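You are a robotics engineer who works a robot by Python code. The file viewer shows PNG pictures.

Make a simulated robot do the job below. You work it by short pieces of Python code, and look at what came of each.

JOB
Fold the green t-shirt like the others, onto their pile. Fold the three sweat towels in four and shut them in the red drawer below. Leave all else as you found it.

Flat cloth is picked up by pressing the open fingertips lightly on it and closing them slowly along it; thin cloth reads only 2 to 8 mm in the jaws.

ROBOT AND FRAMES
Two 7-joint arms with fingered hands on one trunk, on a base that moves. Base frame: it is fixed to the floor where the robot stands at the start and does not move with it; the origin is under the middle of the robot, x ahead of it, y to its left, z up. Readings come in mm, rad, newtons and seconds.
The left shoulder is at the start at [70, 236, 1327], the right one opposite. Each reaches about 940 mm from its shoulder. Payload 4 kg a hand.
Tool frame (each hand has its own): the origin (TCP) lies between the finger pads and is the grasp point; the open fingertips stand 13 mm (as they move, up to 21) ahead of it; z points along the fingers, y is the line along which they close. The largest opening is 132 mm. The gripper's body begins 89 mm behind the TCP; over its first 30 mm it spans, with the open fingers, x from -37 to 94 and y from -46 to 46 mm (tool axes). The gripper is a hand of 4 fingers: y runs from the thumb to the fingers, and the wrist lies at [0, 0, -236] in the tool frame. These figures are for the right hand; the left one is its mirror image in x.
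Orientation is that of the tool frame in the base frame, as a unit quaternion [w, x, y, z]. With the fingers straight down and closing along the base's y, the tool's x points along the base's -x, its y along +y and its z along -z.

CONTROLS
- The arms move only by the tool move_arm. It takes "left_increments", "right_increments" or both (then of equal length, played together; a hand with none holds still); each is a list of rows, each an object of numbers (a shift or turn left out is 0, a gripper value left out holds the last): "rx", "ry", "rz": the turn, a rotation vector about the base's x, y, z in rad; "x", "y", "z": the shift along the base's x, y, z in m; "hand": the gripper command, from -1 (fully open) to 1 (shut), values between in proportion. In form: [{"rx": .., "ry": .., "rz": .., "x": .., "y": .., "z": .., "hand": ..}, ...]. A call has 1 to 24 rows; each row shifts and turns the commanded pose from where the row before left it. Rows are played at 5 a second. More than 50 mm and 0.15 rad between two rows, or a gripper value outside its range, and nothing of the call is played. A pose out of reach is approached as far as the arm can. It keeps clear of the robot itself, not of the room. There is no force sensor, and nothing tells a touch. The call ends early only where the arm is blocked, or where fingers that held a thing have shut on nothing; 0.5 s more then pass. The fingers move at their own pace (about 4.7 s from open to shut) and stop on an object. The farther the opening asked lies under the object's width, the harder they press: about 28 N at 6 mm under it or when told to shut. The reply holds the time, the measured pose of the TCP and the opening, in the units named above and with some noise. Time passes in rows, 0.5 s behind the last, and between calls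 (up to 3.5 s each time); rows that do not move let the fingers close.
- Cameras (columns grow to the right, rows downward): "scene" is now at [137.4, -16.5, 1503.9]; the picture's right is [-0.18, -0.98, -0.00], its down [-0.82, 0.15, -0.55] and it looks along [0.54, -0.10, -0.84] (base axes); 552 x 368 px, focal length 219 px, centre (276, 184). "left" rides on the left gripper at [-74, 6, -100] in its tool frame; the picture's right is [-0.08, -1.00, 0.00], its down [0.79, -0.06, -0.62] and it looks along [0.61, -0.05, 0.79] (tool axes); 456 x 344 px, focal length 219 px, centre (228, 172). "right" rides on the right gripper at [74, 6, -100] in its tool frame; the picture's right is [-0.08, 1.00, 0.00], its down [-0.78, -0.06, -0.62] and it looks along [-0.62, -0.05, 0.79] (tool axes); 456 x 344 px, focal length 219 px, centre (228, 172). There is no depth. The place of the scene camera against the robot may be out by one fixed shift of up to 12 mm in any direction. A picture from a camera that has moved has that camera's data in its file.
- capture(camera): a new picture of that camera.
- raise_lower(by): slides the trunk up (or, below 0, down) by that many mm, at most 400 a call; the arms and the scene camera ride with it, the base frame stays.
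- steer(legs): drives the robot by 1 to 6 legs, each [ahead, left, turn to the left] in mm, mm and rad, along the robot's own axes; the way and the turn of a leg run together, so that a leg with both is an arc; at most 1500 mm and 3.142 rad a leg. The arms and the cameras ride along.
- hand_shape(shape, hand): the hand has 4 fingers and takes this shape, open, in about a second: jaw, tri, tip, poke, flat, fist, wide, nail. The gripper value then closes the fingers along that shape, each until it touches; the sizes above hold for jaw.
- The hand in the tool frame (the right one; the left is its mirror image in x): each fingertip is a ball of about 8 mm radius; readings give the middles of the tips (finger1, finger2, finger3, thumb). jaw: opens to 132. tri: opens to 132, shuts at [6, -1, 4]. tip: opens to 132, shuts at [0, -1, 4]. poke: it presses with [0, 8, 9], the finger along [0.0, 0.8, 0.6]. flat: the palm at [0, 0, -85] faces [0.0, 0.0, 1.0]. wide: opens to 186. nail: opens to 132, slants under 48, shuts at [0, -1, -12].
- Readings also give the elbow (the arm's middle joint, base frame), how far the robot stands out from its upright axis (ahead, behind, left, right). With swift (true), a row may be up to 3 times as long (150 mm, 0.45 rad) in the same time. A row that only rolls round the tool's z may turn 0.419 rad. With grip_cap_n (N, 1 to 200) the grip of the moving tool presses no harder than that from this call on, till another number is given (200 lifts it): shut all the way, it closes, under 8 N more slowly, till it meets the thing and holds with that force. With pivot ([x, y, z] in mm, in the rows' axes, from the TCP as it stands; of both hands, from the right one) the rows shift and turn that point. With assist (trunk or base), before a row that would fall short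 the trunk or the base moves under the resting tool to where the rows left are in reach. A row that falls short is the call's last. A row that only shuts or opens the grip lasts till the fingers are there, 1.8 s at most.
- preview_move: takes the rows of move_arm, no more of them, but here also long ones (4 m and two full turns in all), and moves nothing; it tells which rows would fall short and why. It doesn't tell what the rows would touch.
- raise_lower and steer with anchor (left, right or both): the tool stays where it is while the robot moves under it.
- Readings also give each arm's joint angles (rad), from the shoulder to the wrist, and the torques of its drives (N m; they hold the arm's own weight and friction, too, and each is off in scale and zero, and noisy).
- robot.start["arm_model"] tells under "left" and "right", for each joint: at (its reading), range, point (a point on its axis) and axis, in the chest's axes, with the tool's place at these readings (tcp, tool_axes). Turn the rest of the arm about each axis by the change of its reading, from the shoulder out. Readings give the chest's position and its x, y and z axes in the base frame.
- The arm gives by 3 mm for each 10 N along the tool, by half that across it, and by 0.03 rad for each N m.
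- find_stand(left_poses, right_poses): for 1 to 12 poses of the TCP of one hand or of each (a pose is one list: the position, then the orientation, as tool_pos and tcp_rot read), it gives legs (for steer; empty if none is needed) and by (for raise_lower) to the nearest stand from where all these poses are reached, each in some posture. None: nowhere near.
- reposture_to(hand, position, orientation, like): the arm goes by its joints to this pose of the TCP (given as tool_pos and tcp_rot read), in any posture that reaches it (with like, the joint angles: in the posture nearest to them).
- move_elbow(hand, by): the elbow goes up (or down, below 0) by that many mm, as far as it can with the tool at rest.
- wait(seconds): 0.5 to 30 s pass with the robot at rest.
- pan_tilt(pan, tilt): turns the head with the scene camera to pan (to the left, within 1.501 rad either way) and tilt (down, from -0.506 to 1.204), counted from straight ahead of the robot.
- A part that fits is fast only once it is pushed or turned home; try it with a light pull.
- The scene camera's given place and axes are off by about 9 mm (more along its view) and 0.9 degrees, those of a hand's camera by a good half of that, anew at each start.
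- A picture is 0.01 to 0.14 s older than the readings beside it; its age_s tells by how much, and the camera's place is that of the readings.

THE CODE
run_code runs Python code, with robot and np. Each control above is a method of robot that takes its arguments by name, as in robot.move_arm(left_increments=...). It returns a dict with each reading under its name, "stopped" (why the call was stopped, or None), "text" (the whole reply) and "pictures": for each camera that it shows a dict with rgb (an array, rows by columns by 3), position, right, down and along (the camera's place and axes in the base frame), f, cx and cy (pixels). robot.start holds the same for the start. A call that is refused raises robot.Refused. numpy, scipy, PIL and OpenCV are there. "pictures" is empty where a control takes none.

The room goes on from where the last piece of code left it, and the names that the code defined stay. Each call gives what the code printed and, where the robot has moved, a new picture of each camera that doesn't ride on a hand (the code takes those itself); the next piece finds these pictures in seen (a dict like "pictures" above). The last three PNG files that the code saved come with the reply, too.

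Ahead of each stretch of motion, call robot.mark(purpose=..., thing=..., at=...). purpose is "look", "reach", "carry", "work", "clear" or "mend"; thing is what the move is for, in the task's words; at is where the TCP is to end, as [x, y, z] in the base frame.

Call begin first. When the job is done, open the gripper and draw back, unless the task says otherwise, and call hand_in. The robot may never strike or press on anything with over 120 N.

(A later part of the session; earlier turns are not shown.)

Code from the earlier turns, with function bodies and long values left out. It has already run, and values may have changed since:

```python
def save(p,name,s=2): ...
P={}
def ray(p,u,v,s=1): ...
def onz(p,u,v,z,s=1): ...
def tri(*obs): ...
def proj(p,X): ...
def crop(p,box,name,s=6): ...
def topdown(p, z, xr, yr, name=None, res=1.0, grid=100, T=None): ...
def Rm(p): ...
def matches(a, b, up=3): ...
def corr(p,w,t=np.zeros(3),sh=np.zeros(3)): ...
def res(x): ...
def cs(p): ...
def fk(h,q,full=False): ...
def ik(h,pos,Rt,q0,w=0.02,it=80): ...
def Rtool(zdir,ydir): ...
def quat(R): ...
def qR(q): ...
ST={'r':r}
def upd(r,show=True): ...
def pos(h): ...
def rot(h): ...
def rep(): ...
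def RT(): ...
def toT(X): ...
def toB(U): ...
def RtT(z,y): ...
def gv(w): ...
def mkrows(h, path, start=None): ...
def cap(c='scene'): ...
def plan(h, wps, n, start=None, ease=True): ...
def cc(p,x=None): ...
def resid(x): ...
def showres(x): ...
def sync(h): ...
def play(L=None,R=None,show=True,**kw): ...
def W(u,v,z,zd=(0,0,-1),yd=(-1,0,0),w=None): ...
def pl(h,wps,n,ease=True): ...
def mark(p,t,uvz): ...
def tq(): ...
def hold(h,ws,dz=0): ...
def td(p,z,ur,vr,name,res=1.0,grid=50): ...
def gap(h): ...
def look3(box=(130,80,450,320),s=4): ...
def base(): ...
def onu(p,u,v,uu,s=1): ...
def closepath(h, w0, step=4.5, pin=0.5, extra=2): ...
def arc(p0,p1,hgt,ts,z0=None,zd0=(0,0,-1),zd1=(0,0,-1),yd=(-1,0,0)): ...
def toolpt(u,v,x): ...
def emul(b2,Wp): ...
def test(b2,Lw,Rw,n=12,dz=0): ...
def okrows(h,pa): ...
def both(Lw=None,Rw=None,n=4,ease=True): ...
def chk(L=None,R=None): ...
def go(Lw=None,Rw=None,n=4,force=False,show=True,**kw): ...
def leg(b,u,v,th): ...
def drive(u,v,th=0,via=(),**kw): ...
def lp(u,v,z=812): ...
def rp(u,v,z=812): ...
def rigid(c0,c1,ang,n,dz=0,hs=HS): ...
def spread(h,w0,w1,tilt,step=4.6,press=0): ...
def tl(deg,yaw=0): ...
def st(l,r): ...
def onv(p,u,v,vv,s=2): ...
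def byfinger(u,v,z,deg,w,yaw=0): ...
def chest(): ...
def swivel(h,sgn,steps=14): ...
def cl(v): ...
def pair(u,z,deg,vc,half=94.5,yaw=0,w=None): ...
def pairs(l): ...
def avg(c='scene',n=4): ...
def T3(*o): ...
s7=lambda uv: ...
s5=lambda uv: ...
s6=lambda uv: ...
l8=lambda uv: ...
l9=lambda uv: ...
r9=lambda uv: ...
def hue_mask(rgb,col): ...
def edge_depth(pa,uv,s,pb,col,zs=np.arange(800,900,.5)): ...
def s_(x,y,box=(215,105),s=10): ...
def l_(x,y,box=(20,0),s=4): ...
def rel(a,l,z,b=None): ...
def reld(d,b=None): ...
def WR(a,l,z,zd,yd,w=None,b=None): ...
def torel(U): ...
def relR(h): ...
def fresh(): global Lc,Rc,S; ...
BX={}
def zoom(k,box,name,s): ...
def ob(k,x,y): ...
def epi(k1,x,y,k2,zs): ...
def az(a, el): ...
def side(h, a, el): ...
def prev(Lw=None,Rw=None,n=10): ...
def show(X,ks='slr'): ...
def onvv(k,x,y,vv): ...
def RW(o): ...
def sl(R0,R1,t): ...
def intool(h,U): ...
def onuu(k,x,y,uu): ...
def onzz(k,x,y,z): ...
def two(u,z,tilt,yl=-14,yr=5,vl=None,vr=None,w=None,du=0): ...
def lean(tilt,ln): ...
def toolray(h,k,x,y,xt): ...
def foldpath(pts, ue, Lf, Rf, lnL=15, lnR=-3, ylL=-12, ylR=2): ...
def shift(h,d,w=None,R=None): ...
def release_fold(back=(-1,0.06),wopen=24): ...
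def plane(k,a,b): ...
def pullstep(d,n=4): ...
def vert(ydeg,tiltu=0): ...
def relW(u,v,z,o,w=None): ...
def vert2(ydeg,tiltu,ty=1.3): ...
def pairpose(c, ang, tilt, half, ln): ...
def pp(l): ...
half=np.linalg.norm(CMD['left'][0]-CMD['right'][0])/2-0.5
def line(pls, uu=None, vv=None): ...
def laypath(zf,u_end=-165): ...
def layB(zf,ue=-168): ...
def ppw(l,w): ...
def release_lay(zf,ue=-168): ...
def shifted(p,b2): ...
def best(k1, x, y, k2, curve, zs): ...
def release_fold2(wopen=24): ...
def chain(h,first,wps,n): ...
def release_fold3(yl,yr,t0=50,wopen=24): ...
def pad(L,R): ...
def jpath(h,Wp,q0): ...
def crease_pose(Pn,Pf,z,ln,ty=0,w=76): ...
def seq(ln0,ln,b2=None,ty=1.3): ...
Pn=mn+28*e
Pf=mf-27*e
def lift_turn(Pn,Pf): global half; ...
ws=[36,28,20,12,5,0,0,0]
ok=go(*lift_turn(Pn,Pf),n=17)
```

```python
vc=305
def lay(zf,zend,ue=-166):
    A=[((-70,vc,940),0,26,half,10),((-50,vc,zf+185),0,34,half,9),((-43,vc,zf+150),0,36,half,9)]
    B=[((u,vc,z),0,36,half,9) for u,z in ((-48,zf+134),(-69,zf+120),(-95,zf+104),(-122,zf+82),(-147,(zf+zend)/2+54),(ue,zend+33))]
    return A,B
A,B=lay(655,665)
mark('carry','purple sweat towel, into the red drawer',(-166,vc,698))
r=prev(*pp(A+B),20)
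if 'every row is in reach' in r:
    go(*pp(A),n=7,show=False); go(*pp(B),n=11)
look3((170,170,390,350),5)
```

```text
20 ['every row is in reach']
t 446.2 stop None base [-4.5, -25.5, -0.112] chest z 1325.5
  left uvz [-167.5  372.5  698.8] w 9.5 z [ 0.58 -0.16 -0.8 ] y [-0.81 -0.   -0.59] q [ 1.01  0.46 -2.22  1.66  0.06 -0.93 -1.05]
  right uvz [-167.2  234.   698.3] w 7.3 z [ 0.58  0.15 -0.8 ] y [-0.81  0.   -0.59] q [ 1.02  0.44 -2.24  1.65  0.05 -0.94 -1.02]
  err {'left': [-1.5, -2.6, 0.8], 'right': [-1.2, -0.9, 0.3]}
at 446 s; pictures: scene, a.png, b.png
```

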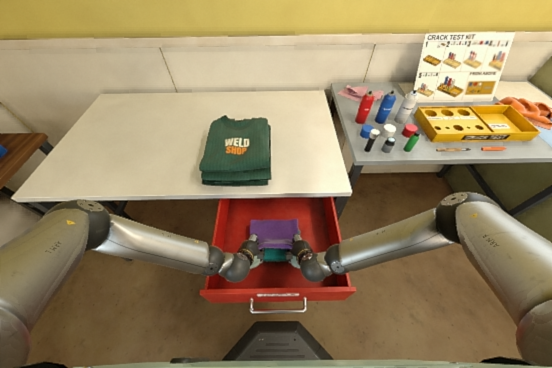

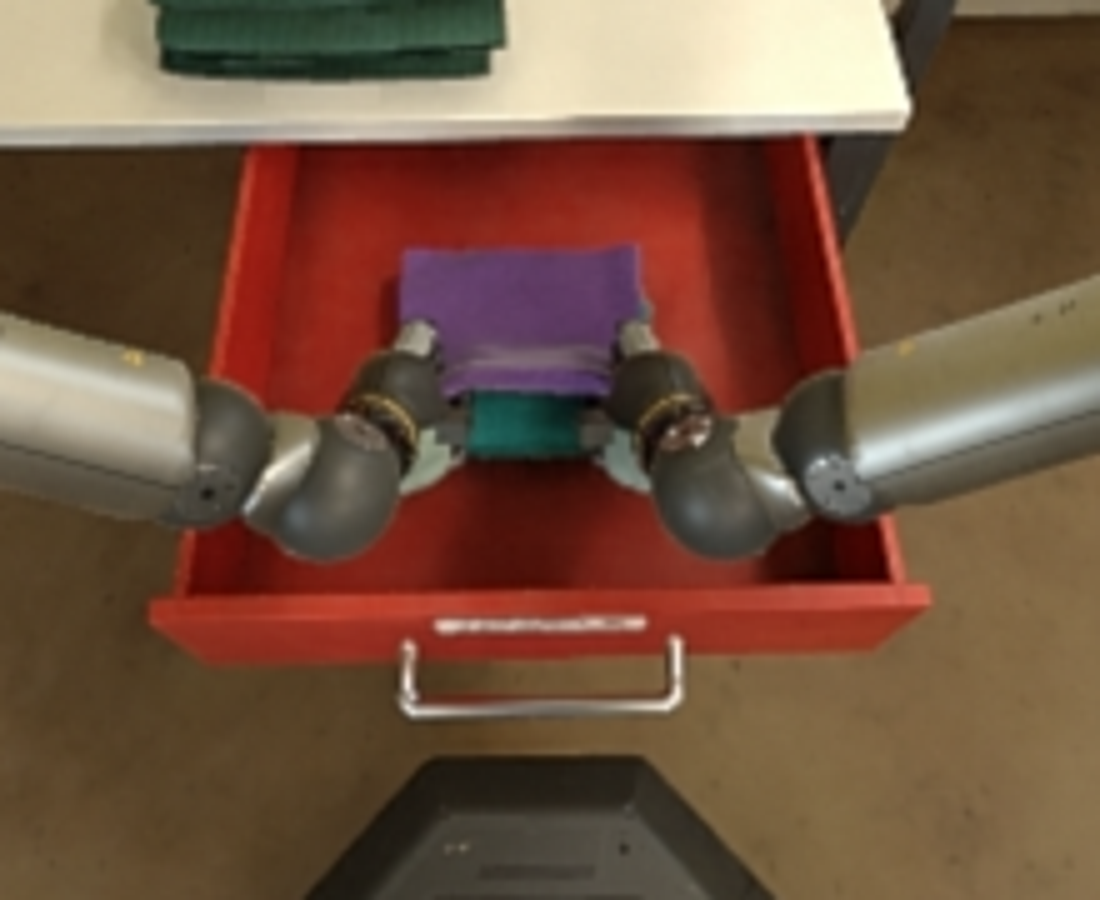

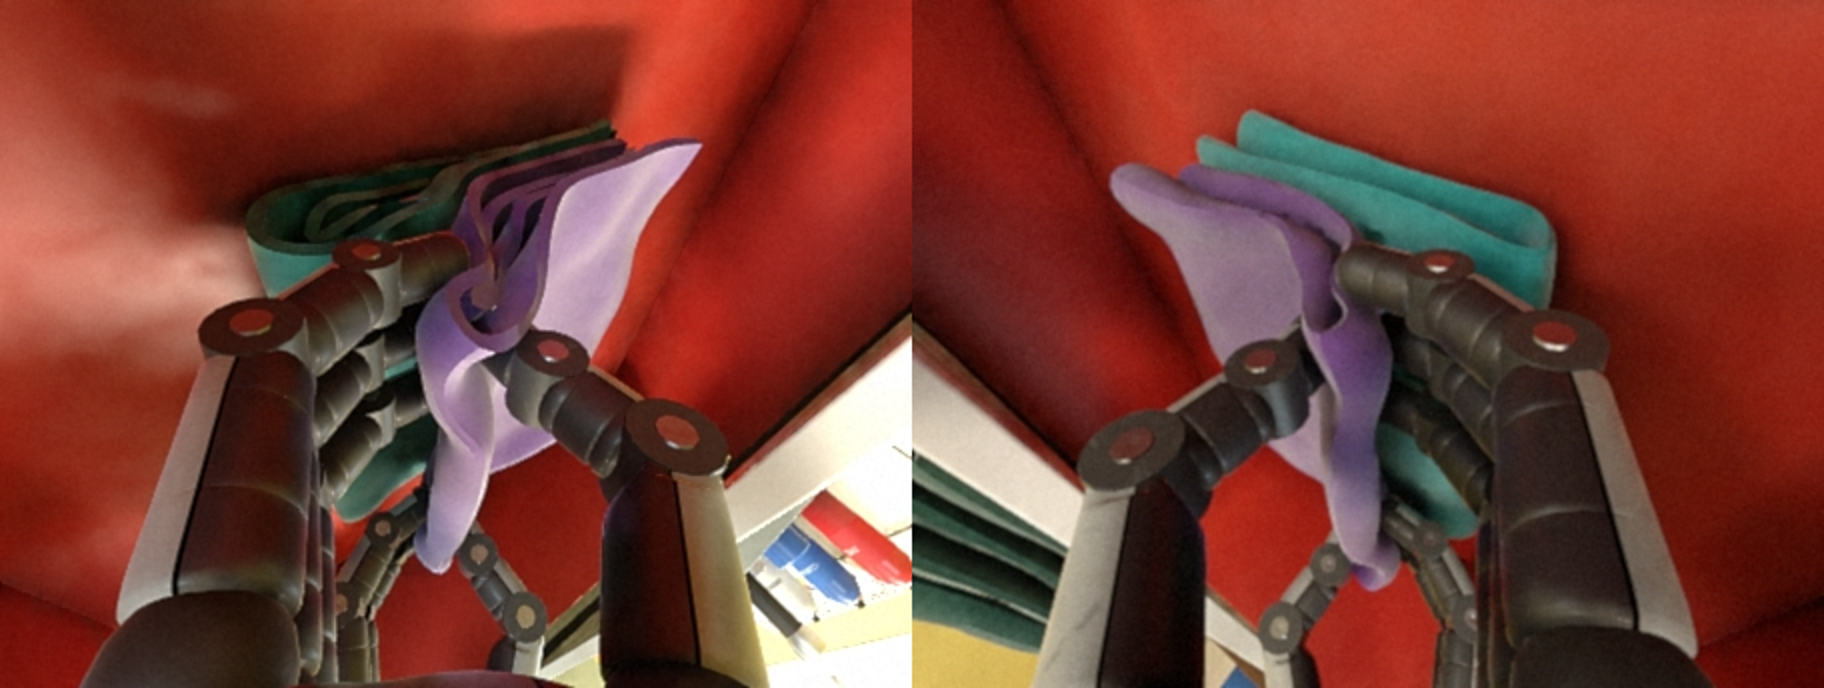

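```python
L,R=release_lay(669,-166)
mark('clear','purple sweat towel',(-191,vc,884))
if chk(L,R): play(L,R)
look3((170,170,390,350),5)
```

```text
t 449.7 stop None base [-4.5, -25.5, -0.112] chest z 1326.0
  left uvz [-192.2  373.7  884.2] w 29.7 z [ 0.34 -0.16 -0.93] y [-0.94  0.   -0.34] q [ 1.19  0.61 -1.65  2.11 -1.22 -0.74 -0.25]
  right uvz [-192.6  232.9  884.1] w 29.1 z [ 0.34  0.15 -0.93] y [-0.94  0.   -0.35] q [ 1.19  0.6  -1.65  2.1  -1.23 -0.75 -0.23]
  err {'left': [-1.2, -1.4, 0.2], 'right': [-1.6, -2.0, 0.1]}
at 450 s; pictures: scene, a.png, b.png
```

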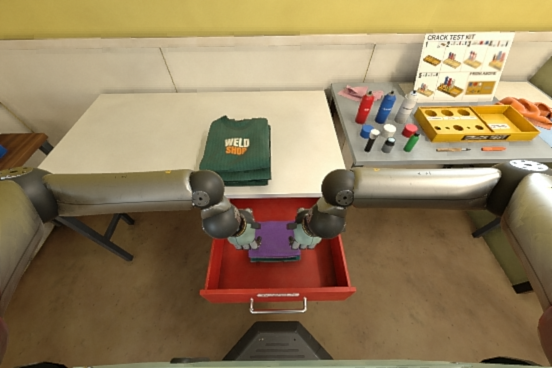

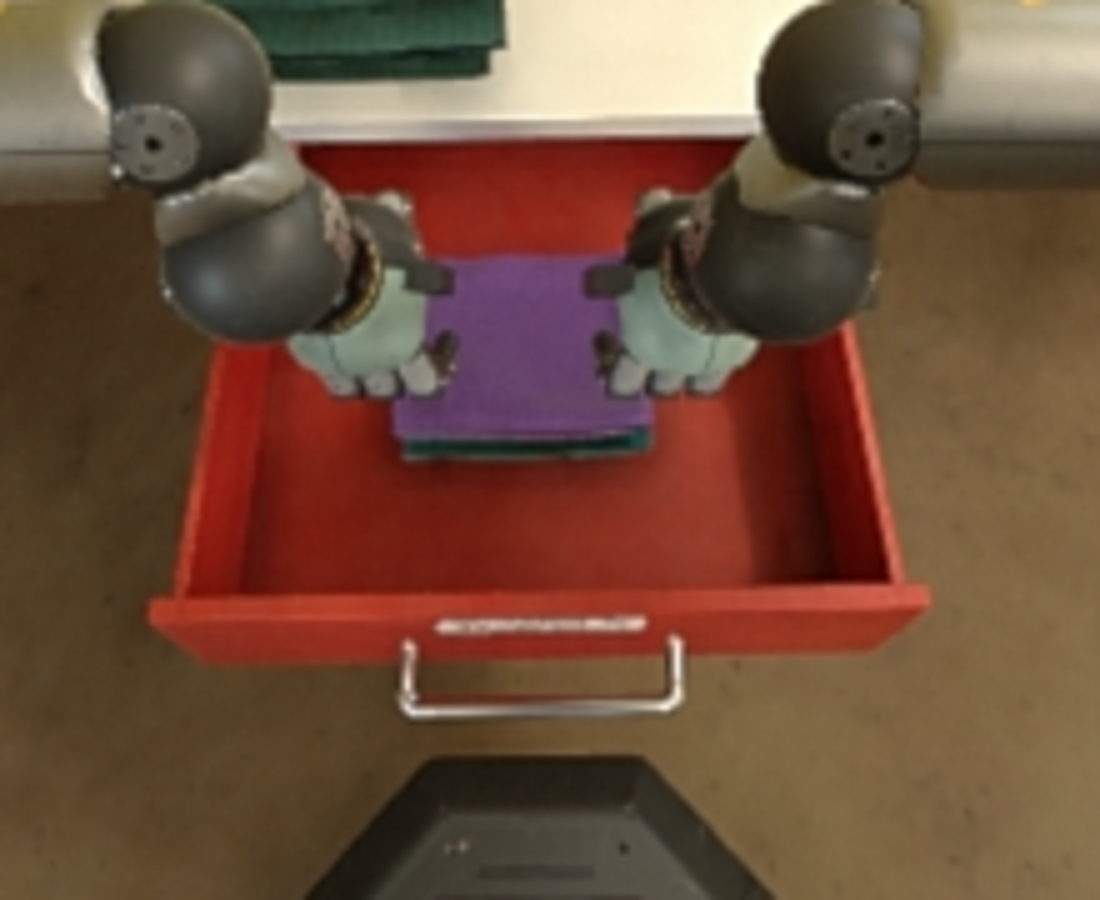

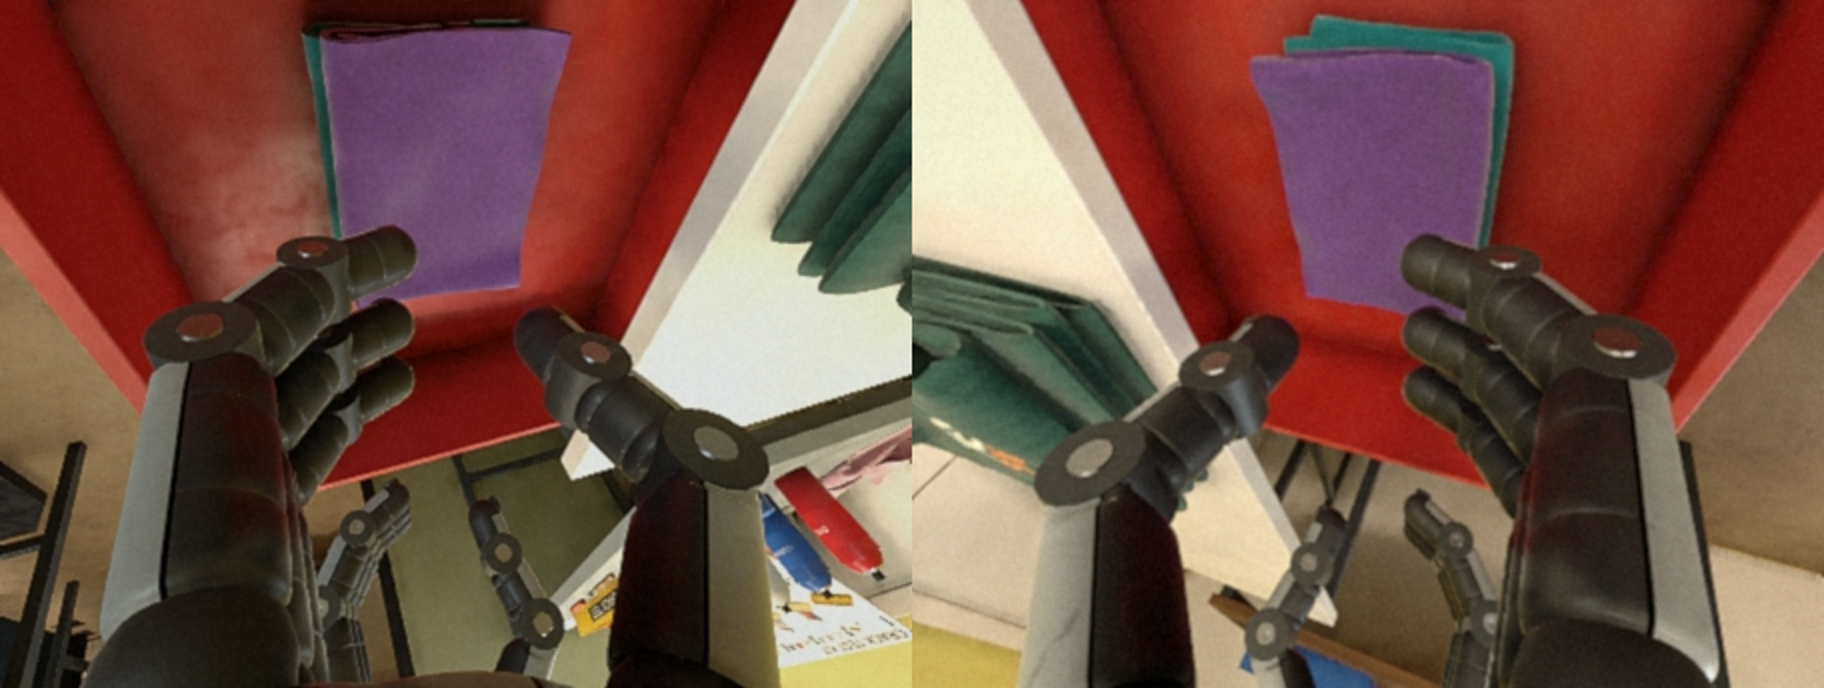

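```python
mark('look','third sweat towel',toT(pos('right')))
r=robot.pan_tilt(pan=-0.85,tilt=0.6); upd(r,False)
P['s']=avg(n=6); save(P['s'],'a.png',2)
m=hue_mask(P['s']['rgb'],'orange'); 
q=proj(cc(P['s']),[1010,-1450,830]); print(q)
zoom('s',(int(q[0])-50,int(q[1])-35,int(q[0])+50,int(q[1])+35),'c.png',10)
```

```text
[278.371 139.   ]
at 451 s; pictures: scene, a.png, c.png
```

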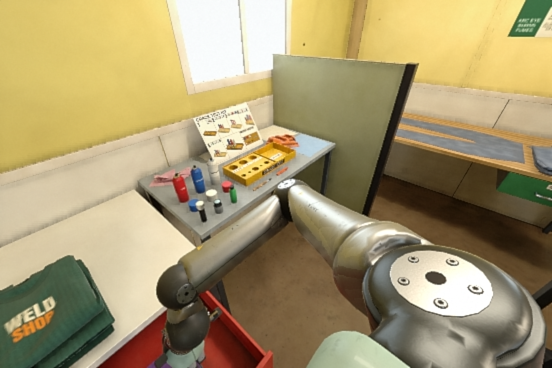

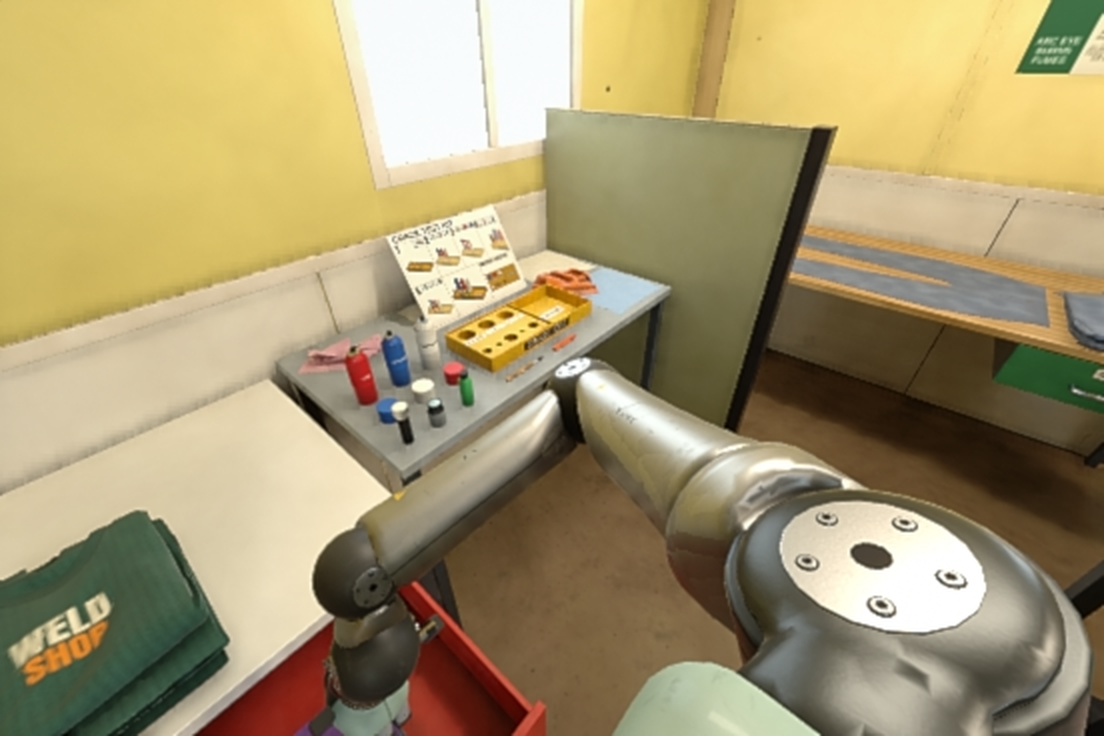

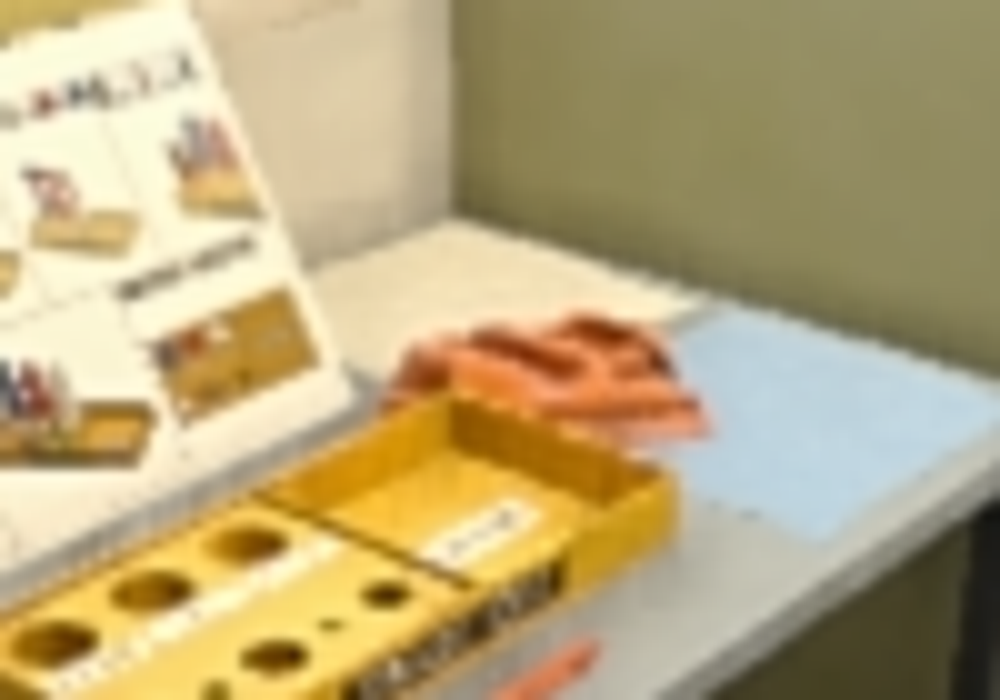

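```python
BX['s']=((0,0),2)
for z in (790,810,830):
    print(z,'FL',onzz('s',404,474,z),'FR',onzz('s',671,288,z),'BL',onzz('s',277,361,z),'BR',onzz('s',547,251,z),'orange',onzz('s',565,282,z+20))
print('partition foot',onzz('s',735,432,0),'top post',[onvv('s',835,127,v_).tolist() for v_ in(-1250,-1350,-1450)])
print('far top',[onvv('s',546,108,v_).tolist() for v_ in(-1250,-1350,-1450)])
td(P['s'],815,(0,900),(-1500,100),'a.png',res=1.3,grid=100)
print(ST['r']['stands out'])
```

```text
790 FL [171. -53. 790.] FR [  184. -1287.   790.] BL [849. -56. 790.] BR [  827. -1275.   790.] orange [  513. -1027.   810.]
810 FL [152. -46. 810.] FR [  165. -1247.   810.] BL [813. -48. 810.] BR [  792. -1235.   810.] orange [ 485. -993.  830.]
830 FL [134. -39. 830.] FR [  147. -1207.   830.] BL [777. -41. 830.] BR [  756. -1195.   830.] orange [ 457. -959.  850.]
partition foot [ -144. -1580.     0.] top post [[-215.0, -1250.0, 1383.0], [-195.0, -1350.0, 1373.0], [-175.0, -1450.0, 1362.0]]
far top [[800.0, -1250.0, 1377.0], [889.0, -1350.0, 1365.0], [978.0, -1450.0, 1354.0]]
[490.0, 290.0, 480.0, 470.0]
at 451 s; pictures: a.png
```

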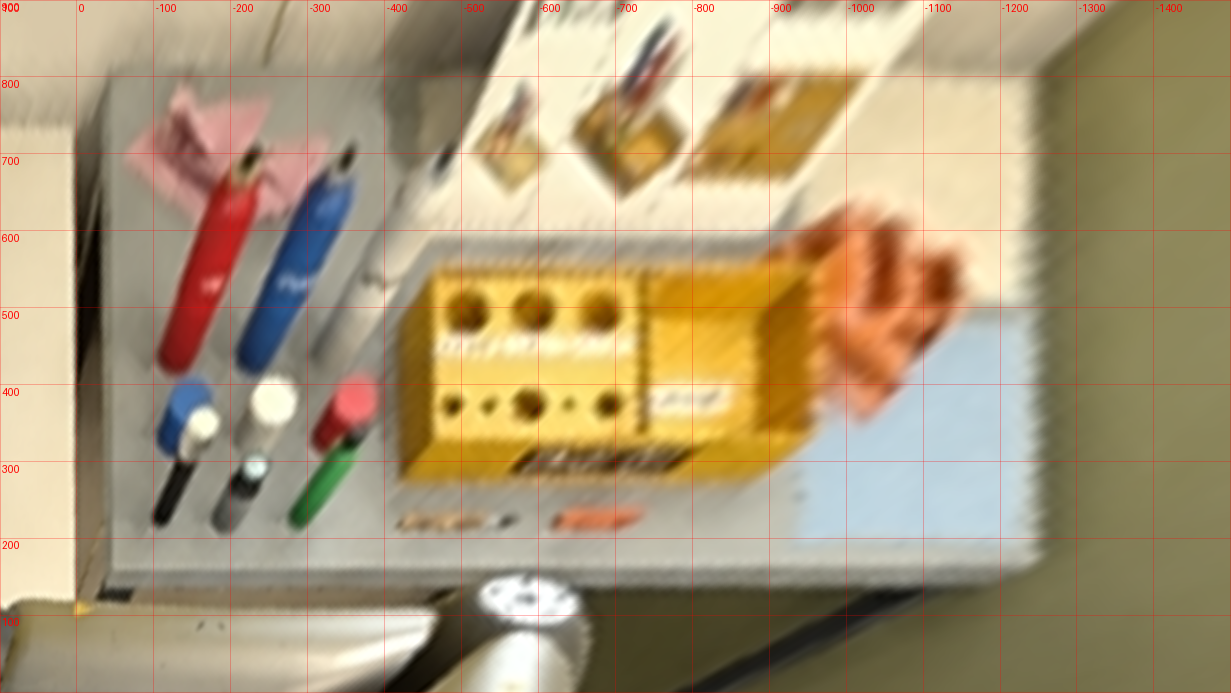

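```python
mark('reach','orange sweat towel',(440,-1000,1080))
Lw=[WR(470,80,980,**{k:v for k,v in lean(25,5).items()},w=44),WR(480,90,1090,w=48,**lean(30,5))]
Rw=[WR(500,-100,980,w=44,**lean(25,-5)),WR(580,-200,1080,w=48,**lean(30,-5))]
ok=go(Lw,Rw,n=8); print(ST['r']['stands out'],toT(ST['r']['right_elbow']).round(0))
r=robot.pan_tilt(pan=-1.45,tilt=0.75); upd(r,False)
P['s']=avg(); save(P['s'],'a.png',2); td(P['s'],0,(-1500,500),(-1700,500),'c.png',res=2.2,grid=200)
```

```text
t 453.9 stop None base [-4.5, -25.5, -0.112] chest z 1325.5
  left uvz [-158.2  392.1 1090.2] w 47.0 z [ 0.49 -0.09 -0.87] y [-0.87  0.   -0.5 ] q [ 2.05  0.51 -1.91  2.37 -1.26 -0.3   0.24]
  right uvz [ -57.9  103.2 1080.4] w 46.2 z [ 0.5   0.09 -0.86] y [-0.87  0.   -0.5 ] q [ 1.78  0.89 -1.72  2.09 -1.23 -0.33 -0.43]
  err {'left': [-1.1, -2.2, 0.2], 'right': [-0.5, -1.0, 0.4]}
[620.0, 290.0, 450.0, 560.0] [-330. -184. 1372.]
at 455 s; pictures: scene, a.png, c.png
```

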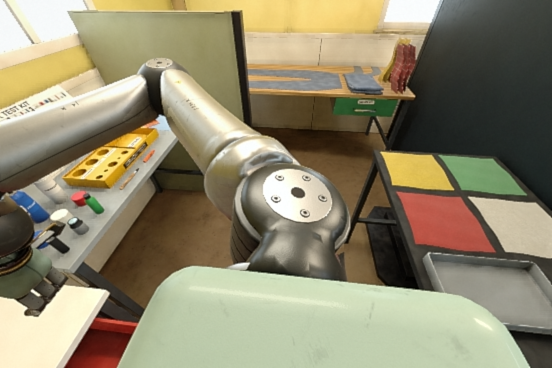

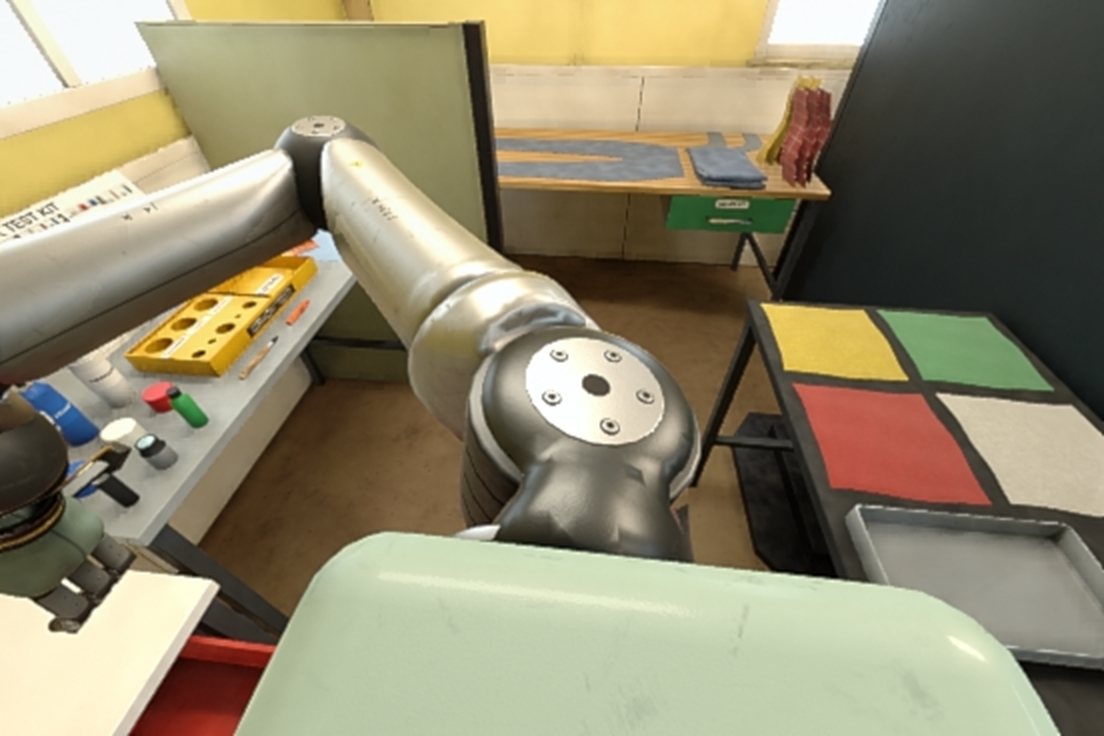

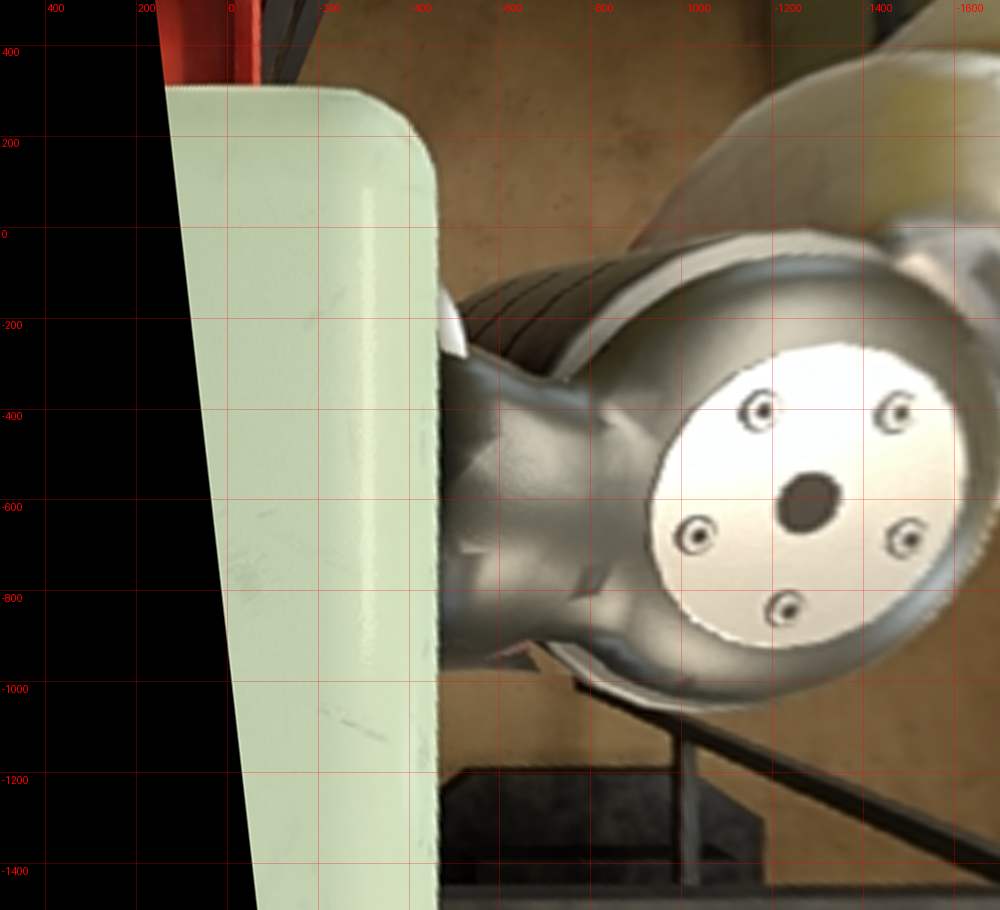

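```python
mark('reach','orange sweat towel',(360,-930,1080))
r=robot.pan_tilt(pan=-0.2,tilt=0.85); upd(r,False)
drive(-80,-500,-0.45,via=[(-540,-130,-0.1)])
print(ST['r']['stands out'],toT(ST['r']['right_elbow']).round(0))
look3((150,60,450,280),4)
```

```text
t 463.1 stop None base [464.8, -887.7, -0.562] chest z 1325.5
  left uvz [ 397.1 -626.8 1090.4] w 47.0 z [ 0.41 -0.3  -0.86] y [-0.78  0.38 -0.5 ] q [ 2.05  0.51 -1.91  2.38 -1.26 -0.31  0.25]
  right uvz [ 361.8 -930.5 1079.5] w 46.2 z [ 0.49 -0.14 -0.86] y [-0.78  0.38 -0.5 ] q [ 1.78  0.89 -1.72  2.1  -1.23 -0.34 -0.42]
  base uv [ -75.264 -500.115   -0.451]
[620.0, 290.0, 450.0, 560.0] [   -7. -1070.  1372.]
at 463 s; pictures: scene, a.png, b.png
```

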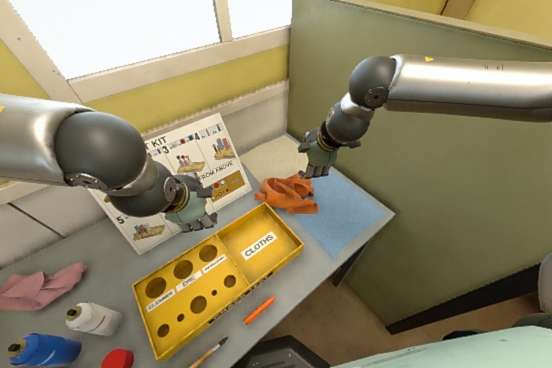

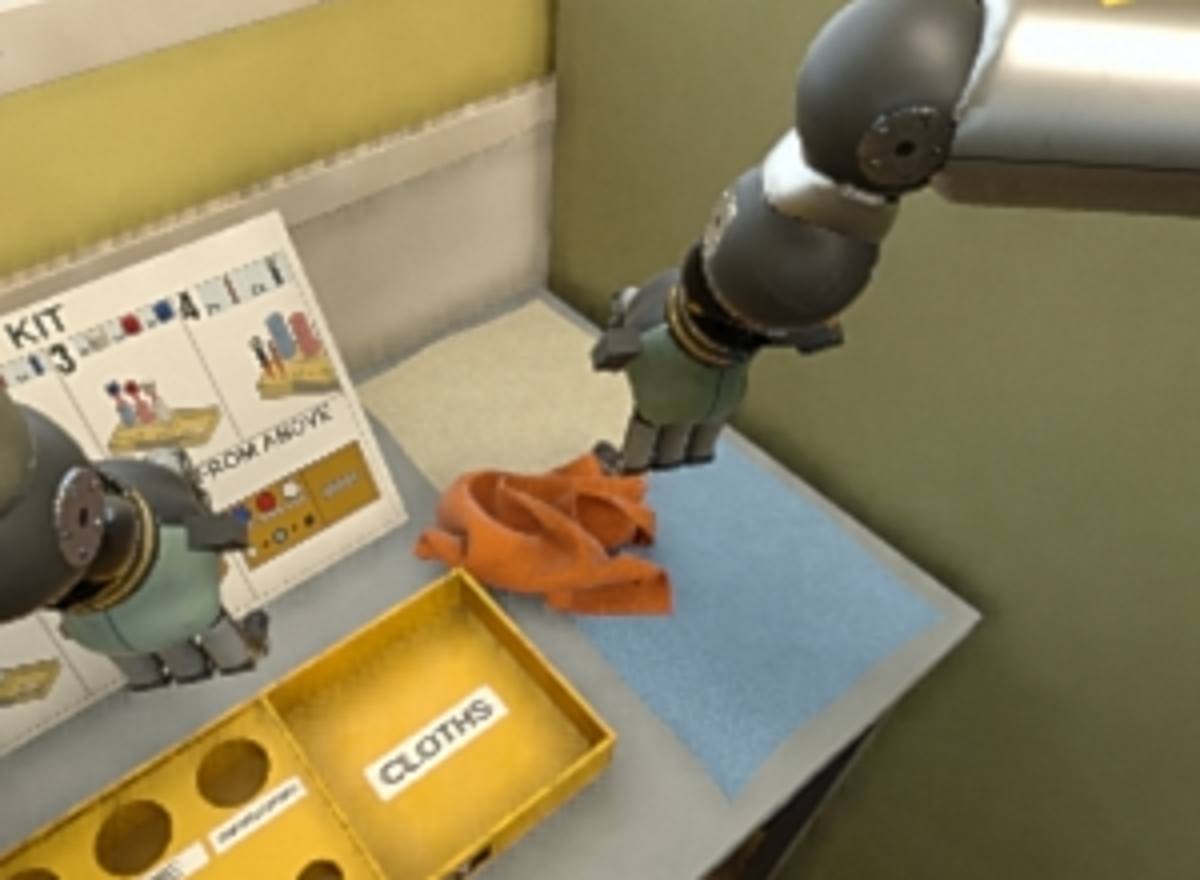

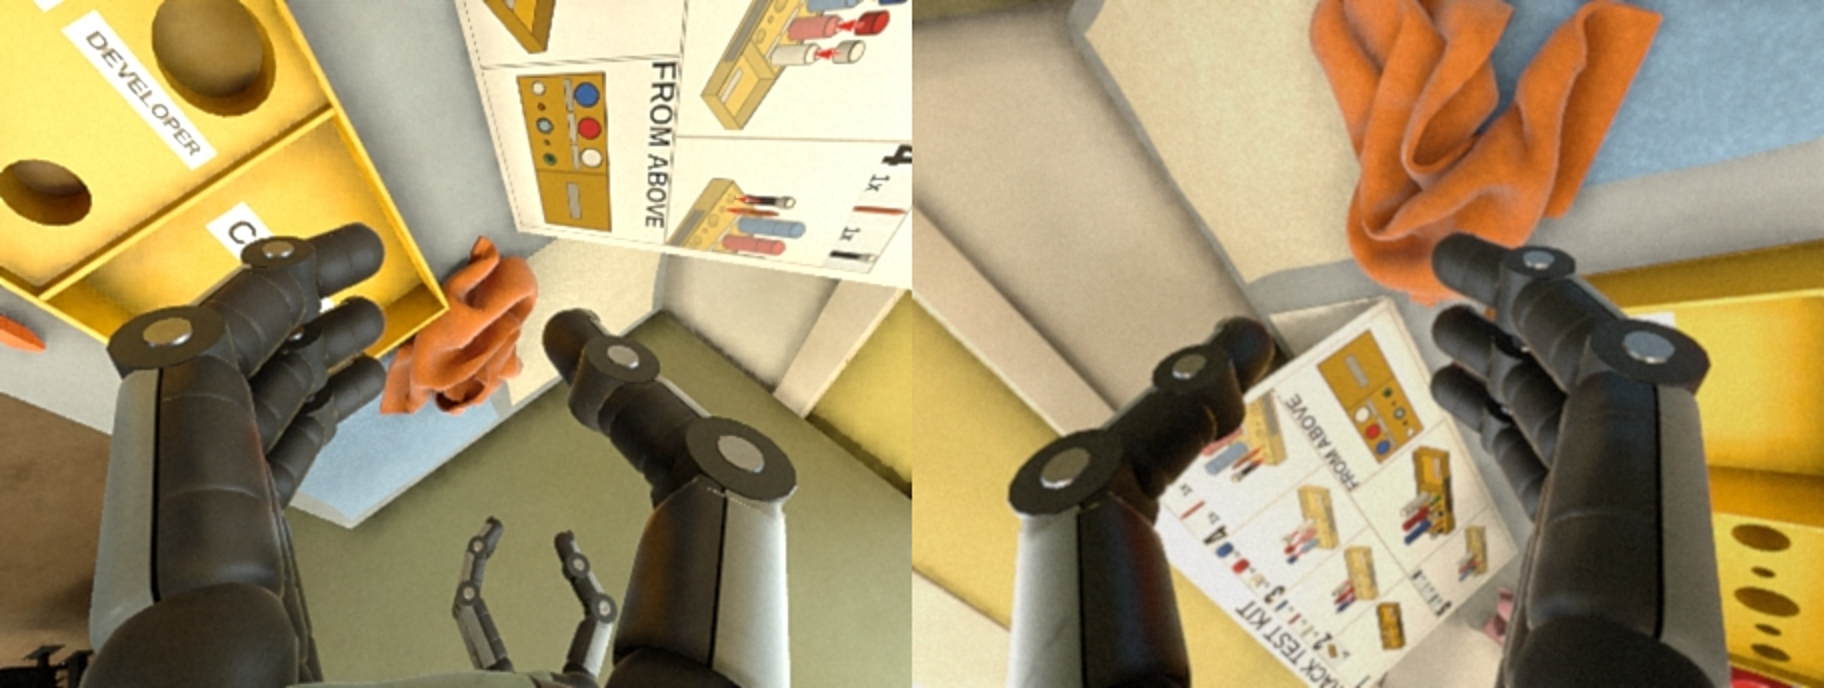

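```python
fresh()
zoom('s',(245,163,330,222),'a.png',12)
zoom('l',(180,110,280,220),'c.png',9)
zoom('r',(185,0,385,165),'d.png',5)
P['s_grey']=P['s']
```

```text
at 463 s; pictures: a.png, c.png, d.png
```

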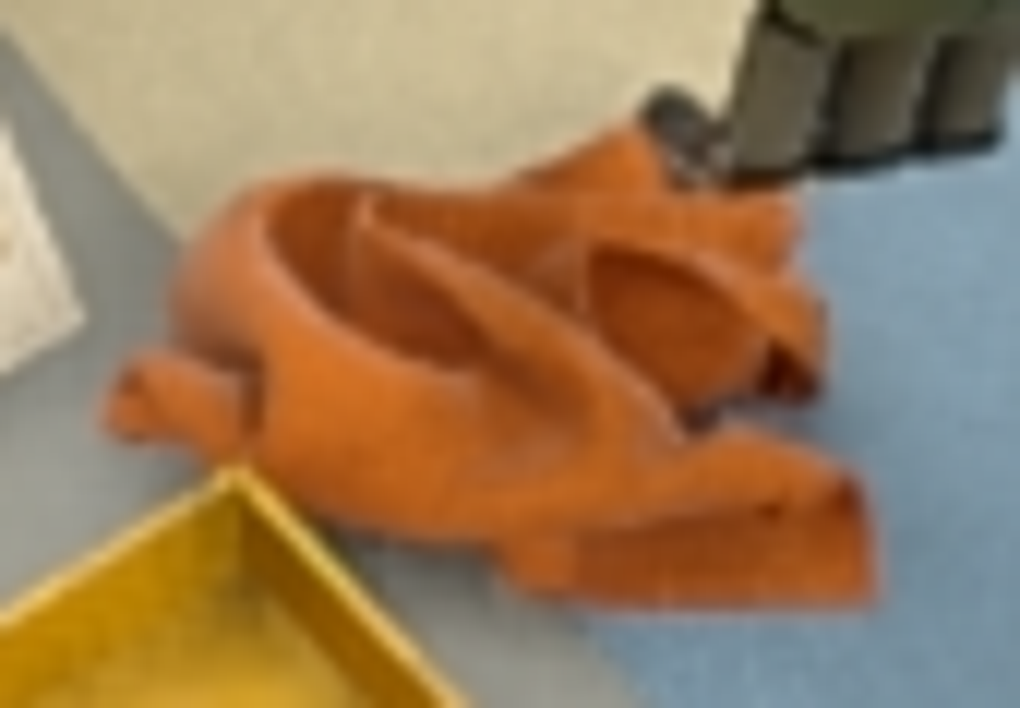

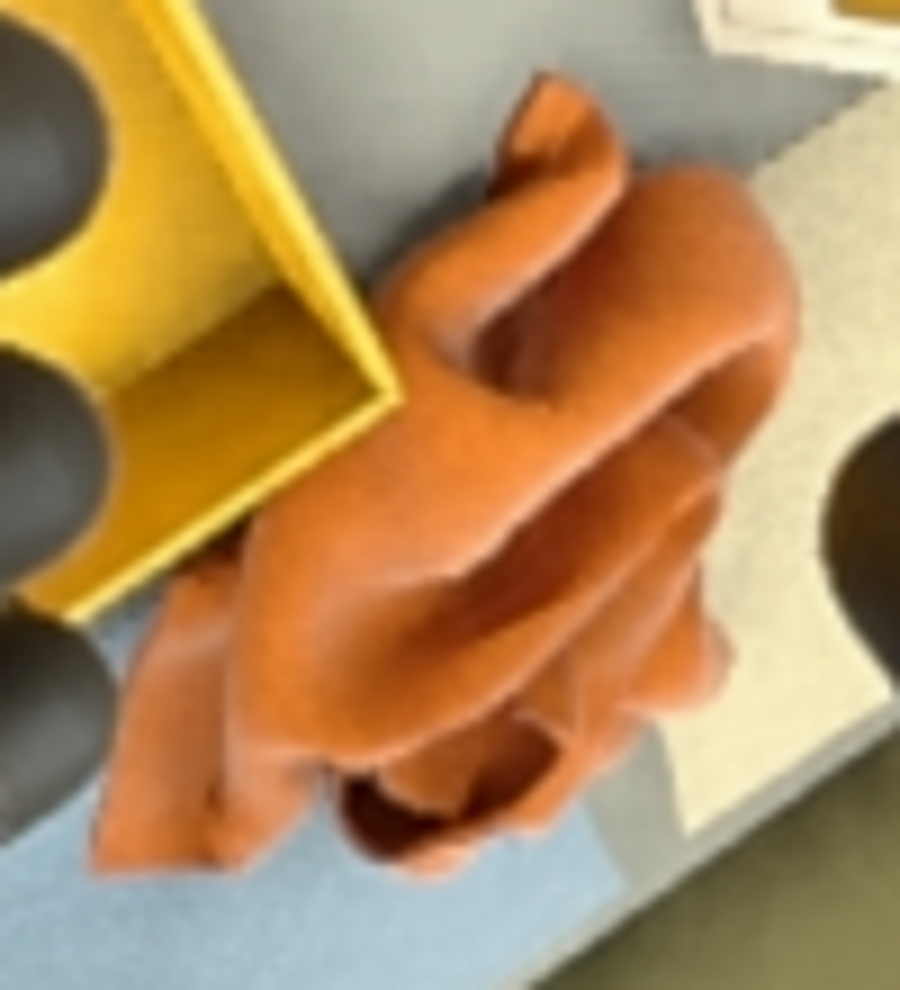

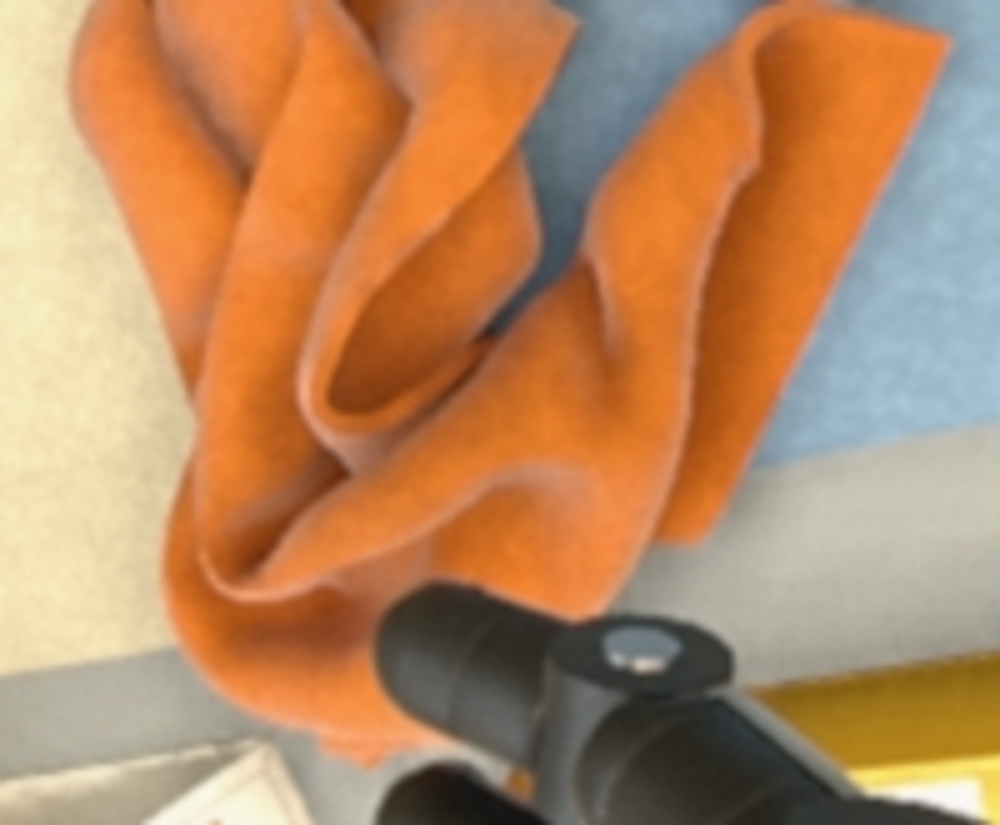

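```python
rep()
```

```text
t 463.1 stop None base [464.8, -887.7, -0.562] chest z 1325.5
  left uvz [ 397.1 -626.8 1090.4] w 47.0 z [ 0.41 -0.3  -0.86] y [-0.78  0.38 -0.5 ] q [ 2.05  0.51 -1.91  2.38 -1.26 -0.31  0.25]
  right uvz [ 361.8 -930.5 1079.5] w 46.2 z [ 0.49 -0.14 -0.86] y [-0.78  0.38 -0.5 ] q [ 1.78  0.89 -1.72  2.1  -1.23 -0.34 -0.42]
at 463 s; pictures: none, as the robot has not moved
```

```python
fresh()
zoom('s',(225,140,345,250),'a.png',9)
zoom('l',(170,90,330,230),'b.png',7)
zoom('r',(120,0,420,220),'c.png',4)
```

```text
at 463 s; pictures: a.png, b.png, c.png
```

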